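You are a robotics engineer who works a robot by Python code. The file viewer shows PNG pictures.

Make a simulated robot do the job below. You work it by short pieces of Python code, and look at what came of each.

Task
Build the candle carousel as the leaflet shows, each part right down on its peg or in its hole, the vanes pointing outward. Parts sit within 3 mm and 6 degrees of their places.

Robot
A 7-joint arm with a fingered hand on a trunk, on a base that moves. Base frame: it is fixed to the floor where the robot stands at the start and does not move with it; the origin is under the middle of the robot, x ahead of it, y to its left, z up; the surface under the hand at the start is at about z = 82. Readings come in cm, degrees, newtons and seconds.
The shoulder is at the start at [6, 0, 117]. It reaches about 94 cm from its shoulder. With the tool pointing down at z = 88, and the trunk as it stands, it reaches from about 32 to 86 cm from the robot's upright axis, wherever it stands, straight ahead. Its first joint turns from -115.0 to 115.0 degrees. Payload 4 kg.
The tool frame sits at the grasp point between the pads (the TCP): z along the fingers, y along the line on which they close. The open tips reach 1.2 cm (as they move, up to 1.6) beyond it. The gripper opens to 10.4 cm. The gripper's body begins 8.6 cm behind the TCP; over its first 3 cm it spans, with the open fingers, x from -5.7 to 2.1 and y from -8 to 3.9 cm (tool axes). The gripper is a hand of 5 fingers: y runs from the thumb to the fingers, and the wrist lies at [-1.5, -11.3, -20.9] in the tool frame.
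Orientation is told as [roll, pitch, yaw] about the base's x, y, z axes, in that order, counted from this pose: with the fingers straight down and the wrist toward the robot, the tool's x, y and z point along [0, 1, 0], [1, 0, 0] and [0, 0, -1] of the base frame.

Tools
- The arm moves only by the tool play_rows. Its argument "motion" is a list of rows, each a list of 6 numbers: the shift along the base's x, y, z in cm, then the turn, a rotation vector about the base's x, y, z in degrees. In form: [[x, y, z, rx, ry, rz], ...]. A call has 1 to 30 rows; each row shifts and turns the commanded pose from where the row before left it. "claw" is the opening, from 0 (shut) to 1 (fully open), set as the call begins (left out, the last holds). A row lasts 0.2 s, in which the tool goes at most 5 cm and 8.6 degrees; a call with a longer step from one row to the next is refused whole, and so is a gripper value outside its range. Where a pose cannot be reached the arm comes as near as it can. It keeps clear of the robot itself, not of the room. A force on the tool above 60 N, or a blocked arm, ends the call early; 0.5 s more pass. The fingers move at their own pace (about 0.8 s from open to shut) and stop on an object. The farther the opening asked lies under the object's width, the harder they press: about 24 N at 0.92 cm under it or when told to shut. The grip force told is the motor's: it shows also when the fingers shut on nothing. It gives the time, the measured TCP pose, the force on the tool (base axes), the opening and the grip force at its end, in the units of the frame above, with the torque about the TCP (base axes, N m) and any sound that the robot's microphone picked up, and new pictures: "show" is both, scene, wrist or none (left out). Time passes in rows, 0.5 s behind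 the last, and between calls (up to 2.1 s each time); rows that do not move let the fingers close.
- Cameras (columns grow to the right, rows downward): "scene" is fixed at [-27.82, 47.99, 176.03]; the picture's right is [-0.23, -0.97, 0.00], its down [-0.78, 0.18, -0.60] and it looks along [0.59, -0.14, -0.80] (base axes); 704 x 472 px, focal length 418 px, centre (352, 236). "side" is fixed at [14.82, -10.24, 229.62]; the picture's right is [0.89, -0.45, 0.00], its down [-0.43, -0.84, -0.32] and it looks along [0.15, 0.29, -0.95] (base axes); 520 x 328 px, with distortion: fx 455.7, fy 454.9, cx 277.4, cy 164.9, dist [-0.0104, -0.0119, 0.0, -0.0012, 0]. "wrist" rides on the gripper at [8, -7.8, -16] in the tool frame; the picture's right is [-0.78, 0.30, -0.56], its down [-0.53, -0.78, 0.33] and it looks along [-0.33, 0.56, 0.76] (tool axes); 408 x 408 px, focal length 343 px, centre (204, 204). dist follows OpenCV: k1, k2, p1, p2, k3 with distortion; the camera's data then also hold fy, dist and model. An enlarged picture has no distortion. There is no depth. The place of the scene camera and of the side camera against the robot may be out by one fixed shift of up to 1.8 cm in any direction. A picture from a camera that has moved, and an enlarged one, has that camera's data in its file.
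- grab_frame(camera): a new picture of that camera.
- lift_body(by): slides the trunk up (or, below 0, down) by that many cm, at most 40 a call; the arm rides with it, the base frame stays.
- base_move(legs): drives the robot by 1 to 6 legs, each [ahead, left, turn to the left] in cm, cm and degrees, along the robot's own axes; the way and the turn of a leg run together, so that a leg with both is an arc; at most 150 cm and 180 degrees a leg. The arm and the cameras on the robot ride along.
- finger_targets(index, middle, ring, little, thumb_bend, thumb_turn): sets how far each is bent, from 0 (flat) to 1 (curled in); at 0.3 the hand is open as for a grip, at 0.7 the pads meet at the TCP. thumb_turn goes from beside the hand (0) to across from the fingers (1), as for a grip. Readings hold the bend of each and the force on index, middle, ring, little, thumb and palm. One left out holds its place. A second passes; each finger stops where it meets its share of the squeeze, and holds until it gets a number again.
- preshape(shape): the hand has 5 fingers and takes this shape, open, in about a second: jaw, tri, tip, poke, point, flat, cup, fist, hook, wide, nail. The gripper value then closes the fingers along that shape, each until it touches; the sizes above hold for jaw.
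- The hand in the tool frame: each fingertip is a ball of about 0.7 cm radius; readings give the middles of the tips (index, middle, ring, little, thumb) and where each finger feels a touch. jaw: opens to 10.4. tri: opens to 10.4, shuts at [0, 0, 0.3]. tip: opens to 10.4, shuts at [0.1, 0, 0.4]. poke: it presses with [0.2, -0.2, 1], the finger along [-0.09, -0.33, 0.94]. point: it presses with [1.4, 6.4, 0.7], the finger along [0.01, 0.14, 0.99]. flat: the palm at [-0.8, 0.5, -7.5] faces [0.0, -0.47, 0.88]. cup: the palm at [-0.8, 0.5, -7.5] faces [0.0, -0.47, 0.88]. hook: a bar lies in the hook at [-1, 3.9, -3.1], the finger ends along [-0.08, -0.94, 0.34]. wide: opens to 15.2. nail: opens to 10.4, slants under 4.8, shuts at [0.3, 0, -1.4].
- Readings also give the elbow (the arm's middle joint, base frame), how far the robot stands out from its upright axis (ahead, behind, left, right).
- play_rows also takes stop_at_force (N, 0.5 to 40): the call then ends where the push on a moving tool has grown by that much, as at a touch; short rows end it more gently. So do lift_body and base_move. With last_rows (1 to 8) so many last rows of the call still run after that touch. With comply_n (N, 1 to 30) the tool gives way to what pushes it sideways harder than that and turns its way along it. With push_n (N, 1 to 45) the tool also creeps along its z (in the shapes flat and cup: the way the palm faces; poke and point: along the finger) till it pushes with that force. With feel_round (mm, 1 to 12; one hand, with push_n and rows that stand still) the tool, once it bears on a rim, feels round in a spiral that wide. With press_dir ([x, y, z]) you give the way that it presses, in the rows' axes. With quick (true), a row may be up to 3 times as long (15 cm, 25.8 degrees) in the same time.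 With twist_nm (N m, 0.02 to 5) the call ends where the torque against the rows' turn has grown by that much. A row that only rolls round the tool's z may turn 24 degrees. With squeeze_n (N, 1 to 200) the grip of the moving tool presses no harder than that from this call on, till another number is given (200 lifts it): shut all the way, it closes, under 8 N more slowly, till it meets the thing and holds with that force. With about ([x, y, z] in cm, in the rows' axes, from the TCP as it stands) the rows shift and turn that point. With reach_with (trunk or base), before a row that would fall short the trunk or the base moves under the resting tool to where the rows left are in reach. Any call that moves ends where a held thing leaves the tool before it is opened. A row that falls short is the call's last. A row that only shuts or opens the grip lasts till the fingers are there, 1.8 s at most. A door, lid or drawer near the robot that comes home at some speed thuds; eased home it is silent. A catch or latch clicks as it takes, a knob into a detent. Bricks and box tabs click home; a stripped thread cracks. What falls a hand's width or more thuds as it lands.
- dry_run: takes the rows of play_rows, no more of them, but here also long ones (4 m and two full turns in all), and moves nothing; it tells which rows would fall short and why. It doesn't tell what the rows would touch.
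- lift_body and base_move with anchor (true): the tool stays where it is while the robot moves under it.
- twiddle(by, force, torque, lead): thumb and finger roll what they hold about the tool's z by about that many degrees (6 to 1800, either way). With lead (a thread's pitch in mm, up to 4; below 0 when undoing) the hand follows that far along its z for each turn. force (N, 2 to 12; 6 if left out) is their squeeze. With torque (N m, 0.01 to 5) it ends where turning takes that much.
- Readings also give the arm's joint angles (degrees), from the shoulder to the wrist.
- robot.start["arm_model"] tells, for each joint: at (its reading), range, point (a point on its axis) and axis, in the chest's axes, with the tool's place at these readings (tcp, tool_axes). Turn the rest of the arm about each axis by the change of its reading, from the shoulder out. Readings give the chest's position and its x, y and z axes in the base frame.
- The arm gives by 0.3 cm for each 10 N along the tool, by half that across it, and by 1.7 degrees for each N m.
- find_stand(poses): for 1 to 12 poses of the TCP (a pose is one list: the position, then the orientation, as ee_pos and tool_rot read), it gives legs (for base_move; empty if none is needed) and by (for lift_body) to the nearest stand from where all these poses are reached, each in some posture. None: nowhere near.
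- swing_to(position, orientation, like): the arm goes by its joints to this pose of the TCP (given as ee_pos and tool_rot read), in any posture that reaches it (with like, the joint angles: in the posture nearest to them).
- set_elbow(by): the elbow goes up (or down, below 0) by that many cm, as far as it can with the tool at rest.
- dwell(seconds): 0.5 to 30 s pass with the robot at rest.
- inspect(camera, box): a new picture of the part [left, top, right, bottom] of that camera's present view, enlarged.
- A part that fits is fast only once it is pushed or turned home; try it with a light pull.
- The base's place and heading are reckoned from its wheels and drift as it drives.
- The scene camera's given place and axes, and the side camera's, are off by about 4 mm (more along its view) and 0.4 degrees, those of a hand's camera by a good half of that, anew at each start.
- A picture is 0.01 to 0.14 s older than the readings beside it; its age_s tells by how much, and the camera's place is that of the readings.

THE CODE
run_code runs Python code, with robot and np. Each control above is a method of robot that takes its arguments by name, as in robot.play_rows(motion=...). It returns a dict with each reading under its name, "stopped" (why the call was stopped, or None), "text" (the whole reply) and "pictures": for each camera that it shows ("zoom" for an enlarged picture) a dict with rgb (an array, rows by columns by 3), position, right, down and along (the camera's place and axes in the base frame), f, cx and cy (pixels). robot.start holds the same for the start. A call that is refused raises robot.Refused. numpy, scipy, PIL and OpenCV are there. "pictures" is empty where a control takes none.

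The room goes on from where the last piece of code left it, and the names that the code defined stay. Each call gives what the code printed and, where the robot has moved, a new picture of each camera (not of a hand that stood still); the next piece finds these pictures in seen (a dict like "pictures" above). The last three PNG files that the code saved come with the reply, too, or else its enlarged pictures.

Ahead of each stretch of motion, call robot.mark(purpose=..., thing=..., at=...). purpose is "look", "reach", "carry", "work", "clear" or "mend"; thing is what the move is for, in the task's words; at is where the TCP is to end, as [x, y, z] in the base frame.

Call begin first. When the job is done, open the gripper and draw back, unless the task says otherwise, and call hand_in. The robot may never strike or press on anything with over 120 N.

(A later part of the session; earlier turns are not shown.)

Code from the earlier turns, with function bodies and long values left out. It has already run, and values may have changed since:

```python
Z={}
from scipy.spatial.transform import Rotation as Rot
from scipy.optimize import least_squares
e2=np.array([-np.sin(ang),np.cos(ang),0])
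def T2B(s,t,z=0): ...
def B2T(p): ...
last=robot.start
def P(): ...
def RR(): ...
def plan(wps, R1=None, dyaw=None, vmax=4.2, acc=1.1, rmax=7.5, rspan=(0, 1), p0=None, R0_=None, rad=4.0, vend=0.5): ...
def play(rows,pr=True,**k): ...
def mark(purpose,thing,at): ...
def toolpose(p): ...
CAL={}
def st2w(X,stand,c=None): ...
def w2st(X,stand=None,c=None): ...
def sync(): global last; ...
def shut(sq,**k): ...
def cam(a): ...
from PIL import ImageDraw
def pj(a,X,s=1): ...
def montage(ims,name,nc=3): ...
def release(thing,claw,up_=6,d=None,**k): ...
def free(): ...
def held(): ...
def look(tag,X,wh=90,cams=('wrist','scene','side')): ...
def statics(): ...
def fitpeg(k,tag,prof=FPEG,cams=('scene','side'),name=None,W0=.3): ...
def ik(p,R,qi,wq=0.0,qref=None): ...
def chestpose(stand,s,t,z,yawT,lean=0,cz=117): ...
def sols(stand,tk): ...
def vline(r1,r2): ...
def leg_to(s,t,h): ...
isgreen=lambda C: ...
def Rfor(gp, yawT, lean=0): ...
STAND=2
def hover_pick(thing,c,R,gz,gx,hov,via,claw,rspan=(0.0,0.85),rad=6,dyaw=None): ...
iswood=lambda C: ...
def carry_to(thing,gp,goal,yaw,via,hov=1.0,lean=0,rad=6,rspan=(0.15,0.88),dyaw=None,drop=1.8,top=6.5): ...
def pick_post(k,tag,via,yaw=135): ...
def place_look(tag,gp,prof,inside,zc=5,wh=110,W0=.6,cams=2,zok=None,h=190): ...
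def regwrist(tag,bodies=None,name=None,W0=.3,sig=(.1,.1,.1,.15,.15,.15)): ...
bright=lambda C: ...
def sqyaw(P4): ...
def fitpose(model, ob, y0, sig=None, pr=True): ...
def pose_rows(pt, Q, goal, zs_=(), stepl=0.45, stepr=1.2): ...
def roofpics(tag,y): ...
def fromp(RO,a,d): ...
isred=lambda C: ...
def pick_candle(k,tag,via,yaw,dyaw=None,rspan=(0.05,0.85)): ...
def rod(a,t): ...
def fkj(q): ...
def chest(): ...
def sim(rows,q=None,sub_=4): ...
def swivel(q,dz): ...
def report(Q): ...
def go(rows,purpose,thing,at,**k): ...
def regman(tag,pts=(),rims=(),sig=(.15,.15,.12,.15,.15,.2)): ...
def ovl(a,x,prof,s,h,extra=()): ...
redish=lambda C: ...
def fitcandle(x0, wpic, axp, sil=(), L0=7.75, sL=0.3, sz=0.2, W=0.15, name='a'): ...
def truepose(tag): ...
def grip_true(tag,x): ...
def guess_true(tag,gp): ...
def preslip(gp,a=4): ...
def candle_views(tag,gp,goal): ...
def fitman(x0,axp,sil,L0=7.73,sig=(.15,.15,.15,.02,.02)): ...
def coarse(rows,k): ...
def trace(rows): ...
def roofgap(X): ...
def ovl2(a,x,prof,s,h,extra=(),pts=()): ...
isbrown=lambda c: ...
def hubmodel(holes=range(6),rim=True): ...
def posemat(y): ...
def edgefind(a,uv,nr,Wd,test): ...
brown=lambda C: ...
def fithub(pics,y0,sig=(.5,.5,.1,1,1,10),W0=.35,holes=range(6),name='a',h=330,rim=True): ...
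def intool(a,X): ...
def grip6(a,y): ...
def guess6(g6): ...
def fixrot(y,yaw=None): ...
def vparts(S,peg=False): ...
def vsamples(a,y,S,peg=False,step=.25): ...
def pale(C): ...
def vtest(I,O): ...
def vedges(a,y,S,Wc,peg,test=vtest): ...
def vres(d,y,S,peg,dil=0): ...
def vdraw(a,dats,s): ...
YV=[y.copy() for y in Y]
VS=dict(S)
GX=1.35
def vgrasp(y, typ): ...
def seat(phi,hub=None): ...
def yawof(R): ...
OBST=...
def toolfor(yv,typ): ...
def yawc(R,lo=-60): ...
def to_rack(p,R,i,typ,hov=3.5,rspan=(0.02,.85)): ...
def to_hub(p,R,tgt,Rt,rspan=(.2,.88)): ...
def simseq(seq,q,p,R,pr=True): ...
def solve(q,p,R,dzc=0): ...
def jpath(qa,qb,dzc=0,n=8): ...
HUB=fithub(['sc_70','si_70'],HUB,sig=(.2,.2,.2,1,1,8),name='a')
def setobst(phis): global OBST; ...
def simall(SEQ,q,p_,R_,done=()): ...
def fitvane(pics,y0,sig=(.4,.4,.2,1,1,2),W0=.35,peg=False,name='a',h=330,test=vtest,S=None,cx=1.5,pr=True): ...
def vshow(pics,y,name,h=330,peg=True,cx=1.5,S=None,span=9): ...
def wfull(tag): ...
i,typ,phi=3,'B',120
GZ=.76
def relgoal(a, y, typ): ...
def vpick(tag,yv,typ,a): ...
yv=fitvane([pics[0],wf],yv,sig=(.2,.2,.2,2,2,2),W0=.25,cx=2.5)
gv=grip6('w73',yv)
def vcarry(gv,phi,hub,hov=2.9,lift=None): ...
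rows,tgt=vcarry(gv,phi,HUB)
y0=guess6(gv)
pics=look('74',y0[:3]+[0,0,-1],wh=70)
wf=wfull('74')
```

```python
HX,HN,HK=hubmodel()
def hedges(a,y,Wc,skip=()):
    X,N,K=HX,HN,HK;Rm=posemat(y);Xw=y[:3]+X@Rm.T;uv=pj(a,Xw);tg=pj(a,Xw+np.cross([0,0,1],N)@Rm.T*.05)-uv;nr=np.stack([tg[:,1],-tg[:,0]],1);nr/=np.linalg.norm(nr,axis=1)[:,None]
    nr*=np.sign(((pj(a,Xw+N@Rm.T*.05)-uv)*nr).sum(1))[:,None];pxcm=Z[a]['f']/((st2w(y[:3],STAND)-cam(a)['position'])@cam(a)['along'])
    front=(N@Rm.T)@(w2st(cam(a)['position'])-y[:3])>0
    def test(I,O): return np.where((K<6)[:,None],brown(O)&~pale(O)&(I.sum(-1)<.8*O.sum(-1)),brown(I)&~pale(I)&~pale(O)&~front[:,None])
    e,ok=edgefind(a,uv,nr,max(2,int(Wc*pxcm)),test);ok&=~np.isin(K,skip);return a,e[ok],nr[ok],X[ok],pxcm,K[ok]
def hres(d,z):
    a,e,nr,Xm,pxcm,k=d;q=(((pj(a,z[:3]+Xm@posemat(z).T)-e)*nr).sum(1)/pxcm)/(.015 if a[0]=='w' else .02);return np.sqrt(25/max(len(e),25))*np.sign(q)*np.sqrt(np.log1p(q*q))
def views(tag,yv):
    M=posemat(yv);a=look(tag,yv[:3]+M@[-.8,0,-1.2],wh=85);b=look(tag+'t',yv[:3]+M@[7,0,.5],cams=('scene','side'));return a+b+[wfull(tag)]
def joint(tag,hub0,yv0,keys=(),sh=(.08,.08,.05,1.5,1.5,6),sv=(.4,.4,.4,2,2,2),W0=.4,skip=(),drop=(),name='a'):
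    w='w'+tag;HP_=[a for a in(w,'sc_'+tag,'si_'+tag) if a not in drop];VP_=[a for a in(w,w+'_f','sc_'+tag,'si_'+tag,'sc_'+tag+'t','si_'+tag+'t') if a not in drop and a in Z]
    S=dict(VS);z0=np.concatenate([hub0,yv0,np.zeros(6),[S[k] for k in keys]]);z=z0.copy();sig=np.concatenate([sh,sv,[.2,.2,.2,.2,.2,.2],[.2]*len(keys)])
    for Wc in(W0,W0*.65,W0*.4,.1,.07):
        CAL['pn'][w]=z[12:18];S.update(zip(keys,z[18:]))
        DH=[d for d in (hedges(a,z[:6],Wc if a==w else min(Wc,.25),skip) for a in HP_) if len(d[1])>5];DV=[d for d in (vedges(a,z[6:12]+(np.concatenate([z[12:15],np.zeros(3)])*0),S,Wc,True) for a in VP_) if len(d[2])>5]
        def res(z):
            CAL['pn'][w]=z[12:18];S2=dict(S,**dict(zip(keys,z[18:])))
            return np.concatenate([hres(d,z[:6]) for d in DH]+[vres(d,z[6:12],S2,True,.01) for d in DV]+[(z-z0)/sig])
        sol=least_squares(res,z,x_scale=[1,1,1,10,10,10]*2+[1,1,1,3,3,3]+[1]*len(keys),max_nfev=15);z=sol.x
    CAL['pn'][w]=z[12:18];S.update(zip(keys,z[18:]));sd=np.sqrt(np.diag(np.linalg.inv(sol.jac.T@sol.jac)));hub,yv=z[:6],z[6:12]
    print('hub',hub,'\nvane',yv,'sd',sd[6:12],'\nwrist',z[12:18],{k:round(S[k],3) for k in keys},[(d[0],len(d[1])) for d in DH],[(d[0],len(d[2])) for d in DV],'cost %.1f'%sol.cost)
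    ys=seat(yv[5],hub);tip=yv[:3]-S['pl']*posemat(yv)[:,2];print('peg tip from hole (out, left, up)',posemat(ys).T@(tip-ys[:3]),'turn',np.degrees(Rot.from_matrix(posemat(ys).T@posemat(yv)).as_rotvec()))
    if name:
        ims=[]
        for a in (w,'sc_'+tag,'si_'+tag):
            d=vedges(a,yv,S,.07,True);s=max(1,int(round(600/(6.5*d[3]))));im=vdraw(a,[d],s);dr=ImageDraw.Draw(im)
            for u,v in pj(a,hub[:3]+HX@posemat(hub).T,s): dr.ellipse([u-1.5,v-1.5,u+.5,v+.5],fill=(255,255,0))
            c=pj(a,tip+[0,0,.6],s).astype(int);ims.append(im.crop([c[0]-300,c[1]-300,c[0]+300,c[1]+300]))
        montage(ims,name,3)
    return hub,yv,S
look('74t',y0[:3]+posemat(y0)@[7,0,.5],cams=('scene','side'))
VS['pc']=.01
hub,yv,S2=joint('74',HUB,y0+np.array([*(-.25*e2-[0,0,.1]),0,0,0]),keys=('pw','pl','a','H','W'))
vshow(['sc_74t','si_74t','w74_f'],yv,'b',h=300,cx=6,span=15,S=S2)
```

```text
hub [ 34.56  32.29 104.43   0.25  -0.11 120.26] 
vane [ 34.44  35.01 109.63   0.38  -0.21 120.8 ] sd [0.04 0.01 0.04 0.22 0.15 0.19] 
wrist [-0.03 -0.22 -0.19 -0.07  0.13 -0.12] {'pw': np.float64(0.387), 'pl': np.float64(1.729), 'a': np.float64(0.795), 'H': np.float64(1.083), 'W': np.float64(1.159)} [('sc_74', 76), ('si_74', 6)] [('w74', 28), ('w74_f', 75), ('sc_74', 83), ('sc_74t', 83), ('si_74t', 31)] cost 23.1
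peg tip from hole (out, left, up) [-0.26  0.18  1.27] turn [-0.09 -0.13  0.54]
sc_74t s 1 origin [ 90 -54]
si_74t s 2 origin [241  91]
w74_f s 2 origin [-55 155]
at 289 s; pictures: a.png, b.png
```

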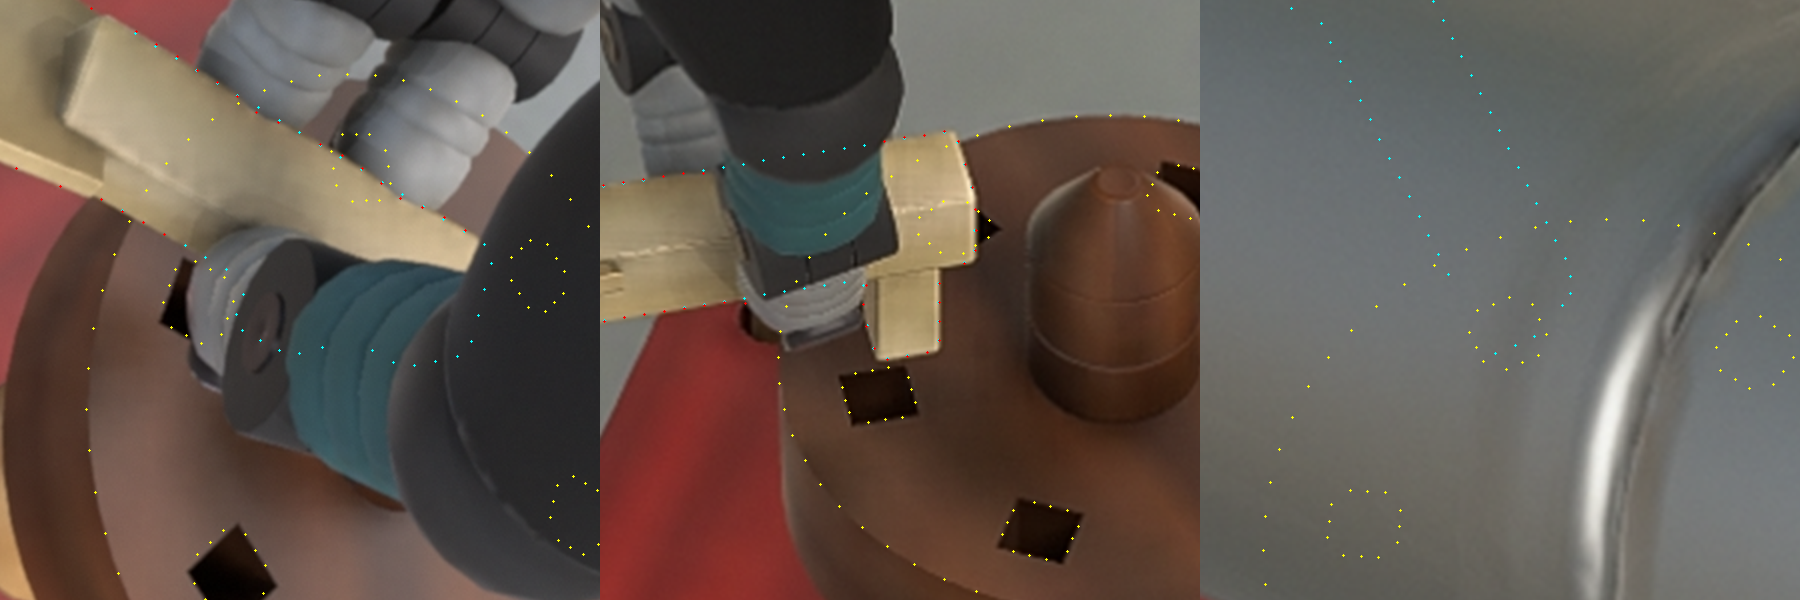

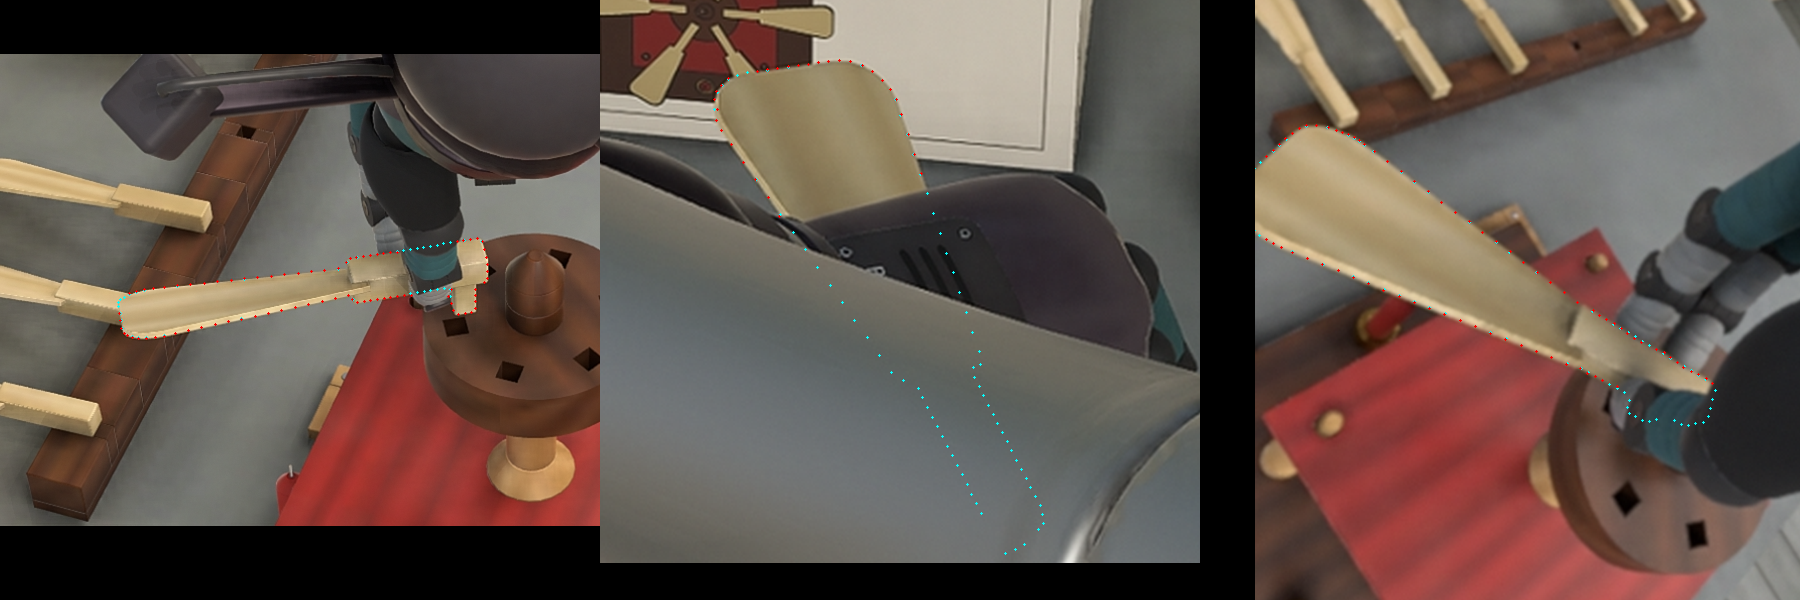

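```python
def pale(C): return (C[...,0]>C[...,2]*1.2)&(C[...,1]>C[...,0]*.80)&(C[...,0]>60)
def vane_c(C): return (C[...,0]>C[...,2]*1.25)&(C[...,1]>C[...,0]*.85)&(C[...,0]>60)
brown=lambda C:(C[...,0]>C[...,2]*1.15)&(C[...,0]>C[...,1]*1.1)&(C[...,0]>35)
def hedges(a,y,Wc,skip=()):
    X,N,K=HX,HN,HK;Rm=posemat(y);Xw=y[:3]+X@Rm.T;uv=pj(a,Xw);tg=pj(a,Xw+np.cross([0,0,1],N)@Rm.T*.05)-uv;nr=np.stack([tg[:,1],-tg[:,0]],1);nr/=np.linalg.norm(nr,axis=1)[:,None]
    nr*=np.sign(((pj(a,Xw+N@Rm.T*.05)-uv)*nr).sum(1))[:,None];pxcm=Z[a]['f']/((st2w(y[:3],STAND)-cam(a)['position'])@cam(a)['along'])
    front=(N@Rm.T)@(w2st(cam(a)['position'])-y[:3])>0
    def test(I,O): return np.where((K<6)[:,None],brown(O)&~vane_c(O)&(I.sum(-1)<.7*O.sum(-1))&(I[...,0]>=I[...,2]),brown(I)&~vane_c(I)&~vane_c(O)&~front[:,None]&(O.sum(-1)>150))
    e,ok=edgefind(a,uv,nr,max(2,int(Wc*pxcm)),test);ok&=~np.isin(K,skip);return a,e[ok],nr[ok],X[ok],pxcm,K[ok]
VS.update(pw=.382,pl=1.73,H=1.09)
hub,yv,S2=joint('74',hub,yv,keys=('pw','pl','a'),W0=.45)
```

```text
hub [ 34.55  32.28 104.43   0.2   -0.   120.21] 
vane [ 34.47  35.01 109.59   0.59  -0.21 120.98] sd [0.02 0.01 0.03 0.18 0.14 0.12] 
wrist [-0.05 -0.23 -0.25 -0.04  0.02  0.  ] {'pw': np.float64(0.4), 'pl': np.float64(1.706), 'a': np.float64(0.804)} [('w74', 30), ('sc_74', 77), ('si_74', 7)] [('w74', 29), ('w74_f', 75), ('sc_74', 82), ('sc_74t', 82), ('si_74t', 31)] cost 25.6
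peg tip from hole (out, left, up) [-0.24  0.15  1.25] turn [-0.21 -0.39  0.76]
at 289 s; pictures: a.png
```

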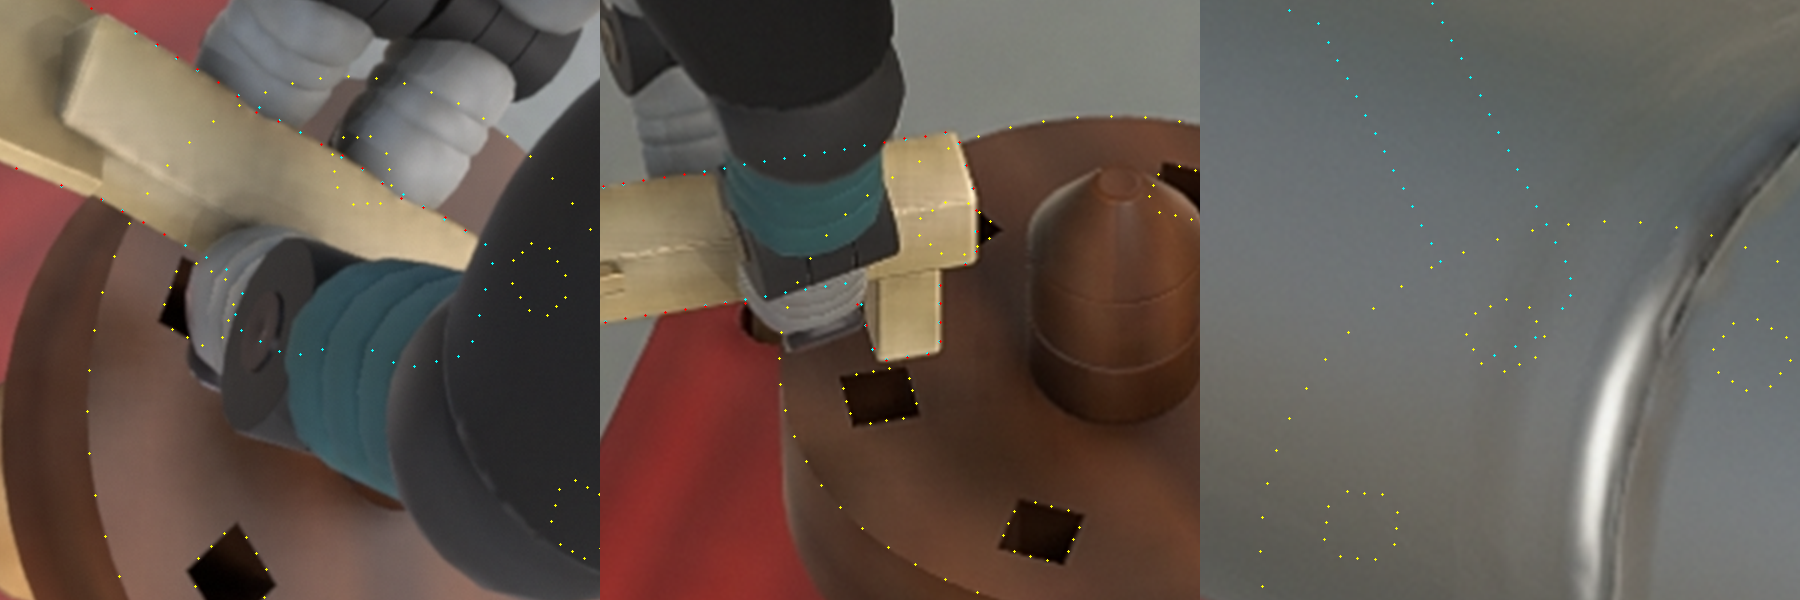

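```python
VS.update(pw=.385,pl=1.72)
def vmove(hub,yv,h,zs_=(),gain=1.0):
    ys=seat(yv[5],hub);Ms=posemat(ys);Mv=posemat(yv);tip=yv[:3]-VS['pl']*Mv[:,2];Q=Rot.from_matrix(Ms@Mv.T);Q=Rot.from_rotvec(Q.as_rotvec()*gain);sync()
    goal=ys[:3]+h*Ms[:,2];rows,end=pose_rows(tip,Q,goal,());rows+=[[*map(float,-z*Ms[:,2]),0.,0.,0.] for z in zs_]
    y1=ys.copy();y1[:3]=goal+(VS['pl']-sum(zs_))*Ms[:,2];return rows,end-sum(zs_)*Ms[:,2],y1
rows,end,y1=vmove(hub,yv,.22);mark('carry','vane',end-[0,0,1.9]);play(rows,stop_at_force=2.5)
views('75',y1);hub,yv,_=joint('75',hub,y1,W0=.3)
```

```text
t 289.8 pos [ 34.59  36.83 109.76] T [ 10.08  49.51 109.76] rot [-1.0, 0.0, -3.2] F [-0.8, 0.2, 0.0] M [0.02, -0.01, 0.04] gap 0.81 grip 10.2 ff [4.9, 4.2, 0.0, 0.0, 9.1, 0.0] stop None
   > touch: [[0.79, 0.56, 0.37], [-0.94, 0.62, 0.4], -, -, [-0.11, -0.65, 0.33]]
   > joints allow a turn about the tool's z of: [260.0, -110.0]
hub [ 34.55  32.28 104.43   0.22  -0.1  120.24] 
vane [ 34.55  35.24 108.66  -0.32  -0.11 119.89] sd [0.02 0.01 0.03 0.18 0.14 0.11] 
wrist [-0.03 -0.24 -0.03 -0.04  0.14 -0.03] {} [('w75', 33), ('sc_75', 79), ('si_75', 12)] [('w75', 32), ('w75_f', 76), ('sc_75', 73), ('sc_75t', 81), ('si_75t', 31)] cost 24.9
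peg tip from hole (out, left, up) [-0.04  0.08  0.3 ] turn [-0.02  0.53 -0.35]
at 290 s; pictures: scene, wrist, side, a.png
```

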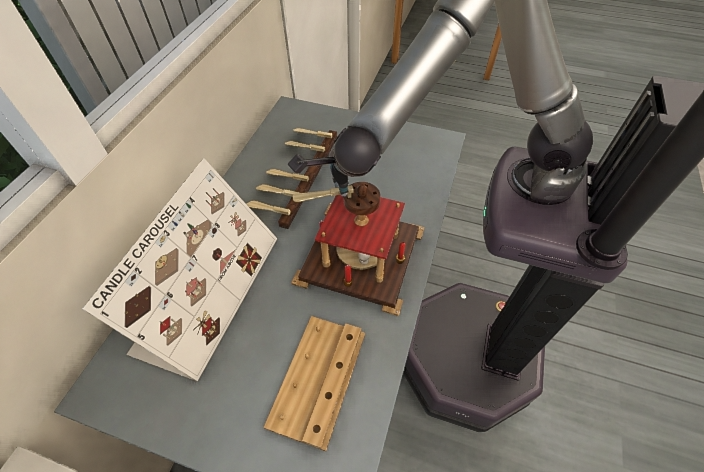

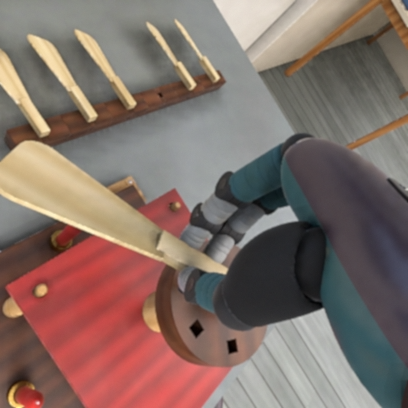

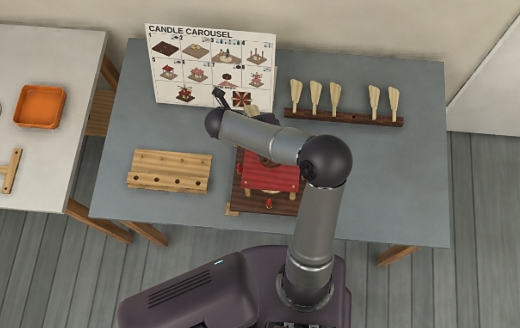

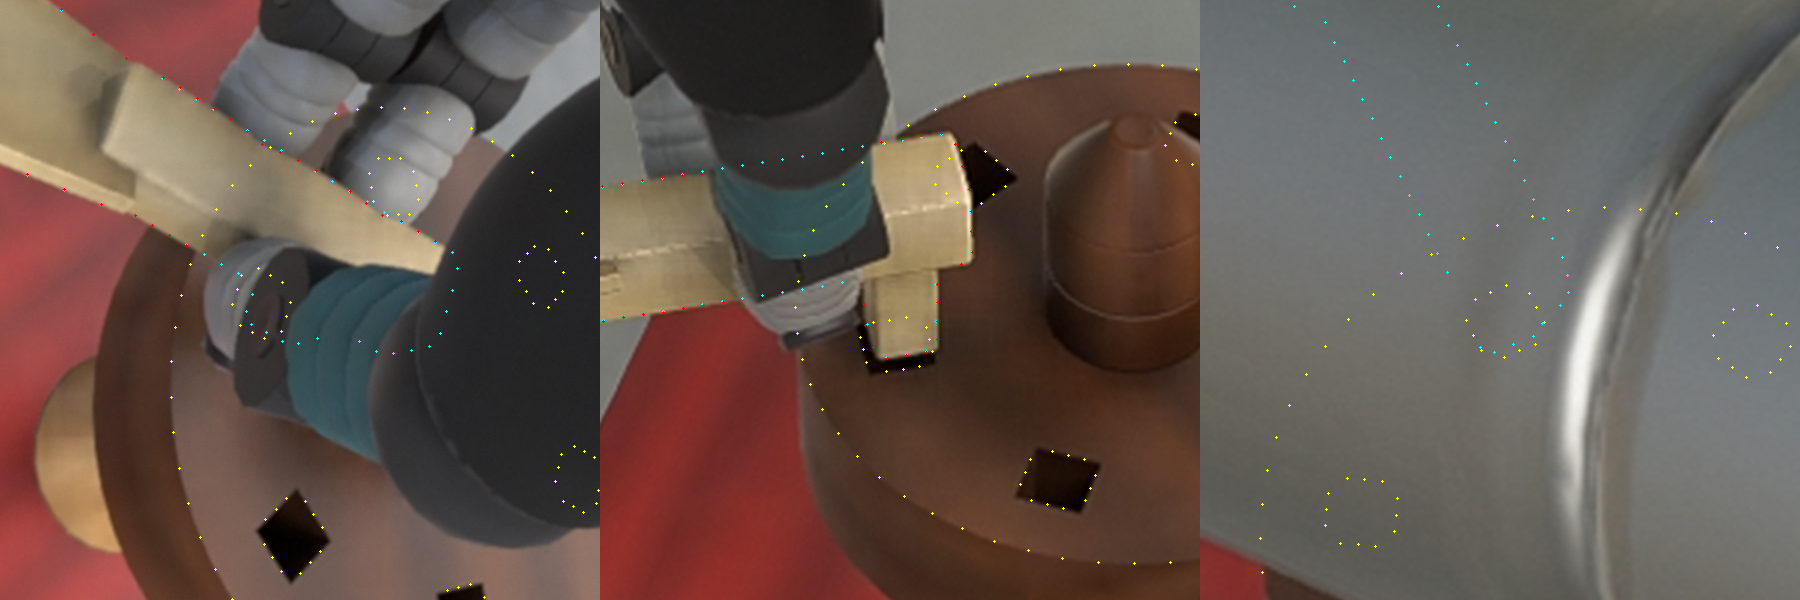

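```python
def vinsert(tag,hub,yv,h=.15,f=2.5,extra=.15):
    zs_=[.1,.1,.12,.18]+[(h+VS['pl']+extra-.5)/7]*7
    rows,end,y1=vmove(hub,yv,h,zs_,gain=.7);p0=P();mark('carry','vane',end+[0,0,extra]);play(rows,stop_at_force=f);sync()
    y1[:3]+=P()-end;print('tool went down %.2f'%(p0[2]-P()[2]));y1[:2]=seat(yv[5],hub)[:2]
    views(tag,y1);return joint(tag,hub,y1,W0=.3,sh=(.1,.1,.08,2,2,6))[:2]
hub,yv=vinsert('76',hub,yv)
```

```text
t 293.2 pos [ 34.77  36.85 107.73] T [ 10.22  49.62 107.73] rot [-0.7, -0.2, -3.1] F [1.5, -0.1, 1.2] M [-0.02, -0.01, -0.02] gap 0.81 grip 10.6 ff [5.2, 4.6, 0.1, 0.0, 9.9, 0.1] stop stopped in row 13: the force on the tool changed by as much as was asked; the commanded pose now lies on the row's line, as far along as the tool got
   > touch: [[0.78, 0.55, 0.42], [-0.89, 0.49, 0.36], -, -, [0.0, -0.61, 0.23]]
   > joints allow a turn about the tool's z of: [260.0, -110.0]
   > stopped in row 13: the force on the tool changed by as much as was asked; the commanded pose now lies on the row's line, as far along as the tool got
tool went down 1.91
hub [ 34.57  32.2  104.45  -1.26   0.37 119.62] 
vane [ 34.66  35.24 106.67  -1.45   0.39 119.55] sd [0.02 0.01 0.03 0.18 0.13 0.11] 
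wrist [-0.04 -0.17 -0.11 -0.01  0.06 -0.12] {} [('w76', 41), ('sc_76', 76), ('si_76', 14)] [('w76', 33), ('w76_f', 75), ('sc_76', 71), ('sc_76t', 75), ('si_76t', 32)] cost 31.4
peg tip from hole (out, left, up) [-0.01  0.03 -1.63] turn [ 0.01  0.19 -0.07]
at 293 s; pictures: scene, wrist, side, a.png
```

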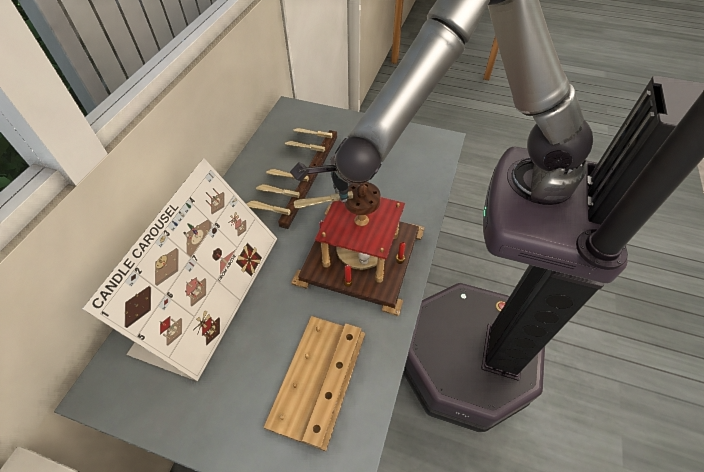

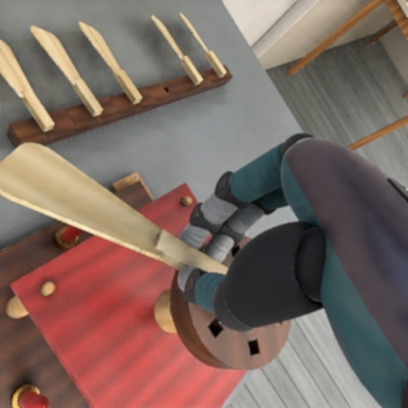

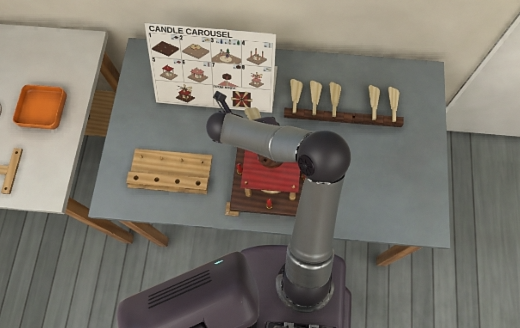

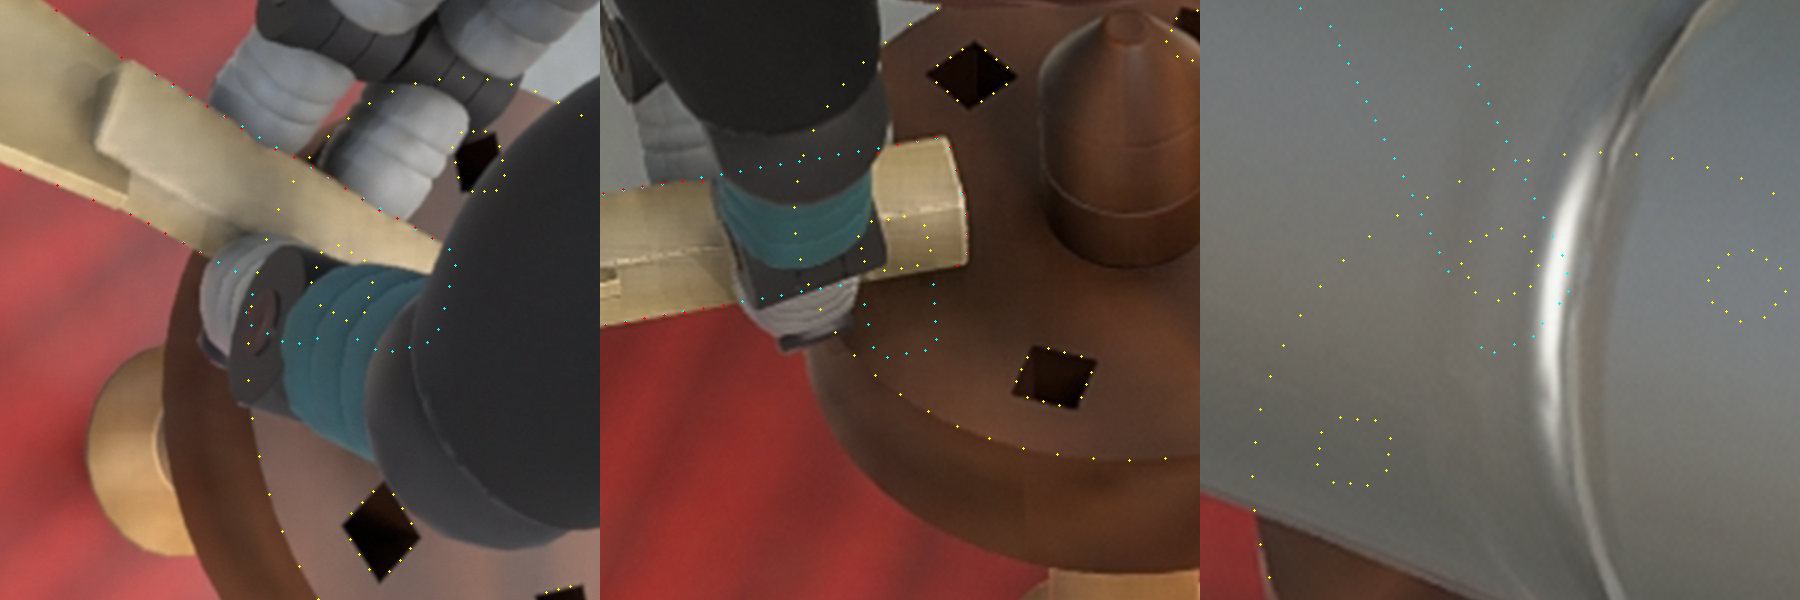

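```python
def vrelease(tag,hub,yv,claw=.25):
    release('vane',claw,4.2);assert free(),last['text']
    ys=seat(yv[5],hub);ys[2]+=.05;views(tag,ys);h,y,_=joint(tag,hub,ys,W0=.3,sh=(.1,.1,.08,2,2,8),sv=(.3,.3,.2,3,3,8),name=None)
    vshow(['w'+tag+'_f','sc_'+tag+'t','si_'+tag+'t'],y,'a',h=300,cx=4,span=18,peg=False);return h,y
HUB,yv=vrelease('77',hub,yv);DONE=[120];setobst(DONE)
```

```text
t 295.5 pos [ 34.72  36.79 111.86] T [ 10.21  49.55 111.86] rot [-0.6, -0.2, -3.1] F [0.0, -0.2, 0.0] M [-0.01, 0.02, -0.01] gap 2.76 grip 0.0 ff [0.0, 0.0, 0.0, 0.0, 0.0, 0.1] stop None
   > joints allow a turn about the tool's z of: [260.0, -110.0]
hub [ 34.57  32.26 104.41   0.12  -0.02 119.41] 
vane [ 34.71  35.3  106.74  -2.5   -0.1  119.49] sd [0.02 0.01 0.02 0.16 0.14 0.1 ] 
wrist [-0.18 -0.17 -0.05 -0.19  0.07 -0.09] {} [('w77', 51), ('sc_77', 78), ('si_77', 9)] [('w77', 42), ('w77_f', 78), ('sc_77', 80), ('sc_77t', 87), ('si_77t', 22)] cost 27.7
peg tip from hole (out, left, up) [-0.03 -0.02 -1.6 ] turn [-0.19  2.61  0.08]
w77_f s 2 origin [-52 215]
sc_77t s 1 origin [133 -66]
si_77t s 2 origin [277 134]
at 296 s; pictures: scene, wrist, side, a.png
```

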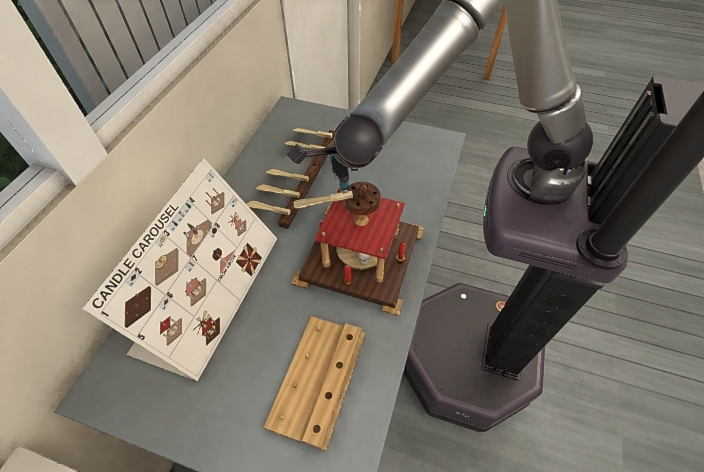

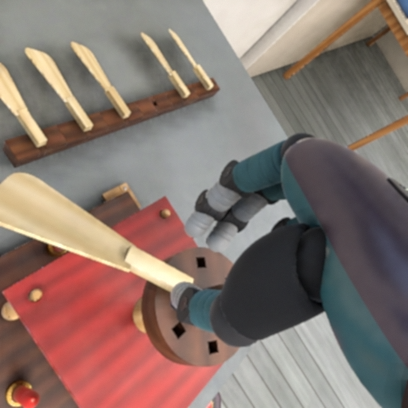

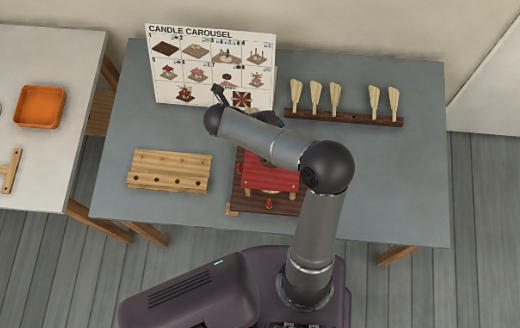

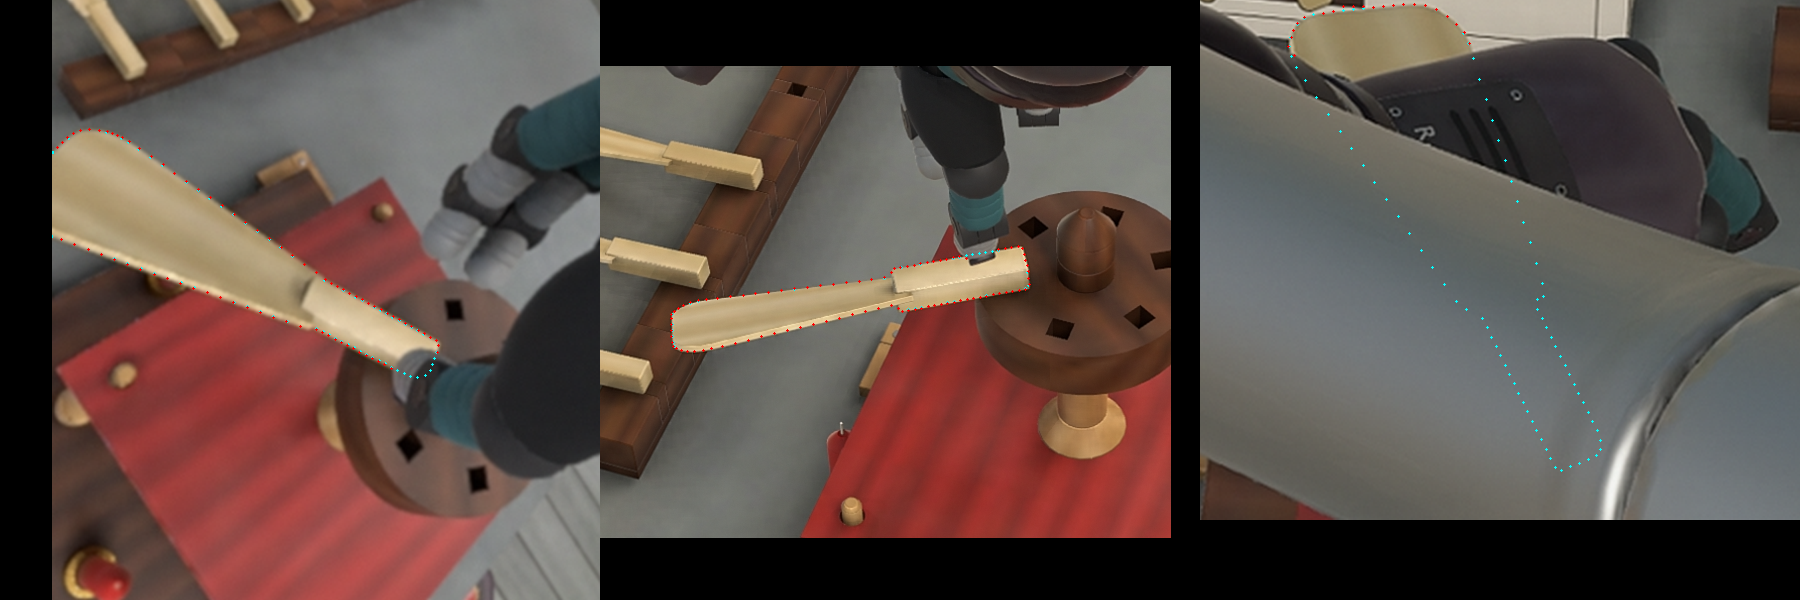

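```python
def to_rack(p,R,i,typ,hov=3.5,rspan=(0.02,.85)):
    g,Rg=vgrasp(YV[i],typ);s_,t_,_=B2T(g);a=B2T(p)[:2];b=np.array([max(s_,22),t_-2]);d=np.linalg.norm(b-a);m1=T2B(*(a+(b-a)*min(.4,9/d)),114);m2=T2B(*(0.25*a+0.75*b),109 if s_>30 else 112)
    return plan([m1,m2,g+[0,0,hov+5],g+[0,0,hov]],Rg,p0=p,R0_=R,rad=8,vmax=4.0,acc=.9,vend=.3,rspan=rspan,dyaw=yawc(Rg)-yawc(R)),g,Rg
def vhover(tag,i,typ):
    cx=2.5 if typ=='B' else 1
    pics=look(tag,YV[i][:3]+posemat(YV[i])@[cx,0,0],wh=90,cams=('wrist',));wf=wfull(tag)
    yv=fitvane([pics[0],wf],YV[i],sig=(.4,.4,.15,.4,.4,.5),cx=cx,name='b');print('seen off by',yv[:3]-YV[i][:3]);assert np.linalg.norm(yv[:3]-YV[i][:3])<.5;return yv
def vshut(tag,yv,o):
    assert abs(o[0])<.3 and abs(o[1])<.2 and .2<o[2]<.6
    if o[2]>.44: play([[0,0,float(-(o[2]-.36)),0,0,0]],pr=False)
    shut(10);sync();assert held()
    pics=look(tag,yv[:3]+posemat(yv)@[2,0,0],wh=90,cams=('wrist',));wf=wfull(tag)
    y=fitvane([pics[0],wf],yv,sig=(.1,.1,.1,1,1,1),W0=.2,cx=2,name='c');print('grip point',intool('w'+tag,y[:3]+posemat(y)@[GX,0,GZ]));return grip6('w'+tag,y)
GZ=.72
i,typ,phi=4,'B',180;sync();rows,g,R=to_rack(P(),RR(),i,typ);go(rows,'reach','vane',g)
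yv=vhover('78',i,typ);yv,o=vpick('79',yv,typ,'w78');gv=vshut('80',yv,o)
```

```text
end [ 21.  77.  25.  51. 110. -67. -68.] elbow [ 36.  41. 130.] least limit margin [ 89.  47. 100.  47.  44.  37. 103.] max step 7.0 arm clearance 14.0
t 299.9 pos [76.39 36.28 89.3 ] T [45.93 71.01 89.3 ] rot [-2.6, 0.4, -31.5] F [-0.1, 0.2, 0.0] M [0.0, 0.0, 0.0] gap 2.76 grip 0.0 ff [0.0, 0.0, 0.0, 0.0, 0.0, 0.0] stop None
   > joints allow a turn about the tool's z of: [30.0, -80.0]
now [76.53 36.3  89.29] [ -2.53   0.4  -31.33] [21.2, 77.5, 25.9, 51.1, 109.2, -67.3, -68.5]
vane [75.79 35.3  84.89 -2.11  1.33 90.05] T [45.94 69.86 84.89] sd [0.02 0.02 0.05 0.37 0.16 0.14] [('w78', 56), ('w78_f', 77)] cost 12.1
w78 s 2 origin [74 81]
w78_f s 5 origin [391 994]
seen off by [-0.04  0.16  0.09]
[76.52 36.48 85.93] [76.55 36.46 85.94] [0.1, 0.1, 0.1, 0.0, 0.1, 0.0] [-0.6, -0.4, 0.3]
vane [75.84 35.21 84.79 -2.14  1.2  90.08] T [46.02 69.81 84.79] sd [0.01 0.01 0.02 0.26 0.12 0.12] [('w79', 62), ('w79_f', 95)] cost 11.3
w79 s 2 origin [79 78]
w79_f s 4 origin [363 690]
grip point in tool [-0.04  0.05  0.49]
t 303.6 pos [76.47 36.43 85.83] T [45.92 71.18 85.83] rot [-2.7, 0.4, -31.3] F [0.3, -1.5, 0.1] M [-0.01, -0.05, 0.0] gap 0.98 grip 10.0 ff [3.9, 6.0, 0.0, 0.0, 8.0, 0.0] stop None
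   > mean force: [0.91, -0.68, 0.31]
   > touch: [[0.92, 0.59, 0.48], [-0.9, 0.6, 0.47], -, -, [0.02, -0.61, 0.23]]
   > joints allow a turn about the tool's z of: [30.0, -70.0]
[[ 0.94  1.08  0.35]
 [-0.88  1.06  0.4 ]
 [-0.01 -1.1   0.21]]
vane [75.79 35.3  84.81 -2.04 -0.89 90.99] T [45.93 69.85 84.81] sd [0.03 0.02 0.05 0.55 0.18 0.21] [('w80', 43), ('w80_f', 76)] cost 14.4
w80 s 2 origin [75 86]
w80_f s 4 origin [391 709]
grip point [-0.01 -0.06  0.35]
at 304 s; pictures: scene, wrist, side, b.png, a.png, c.png
```

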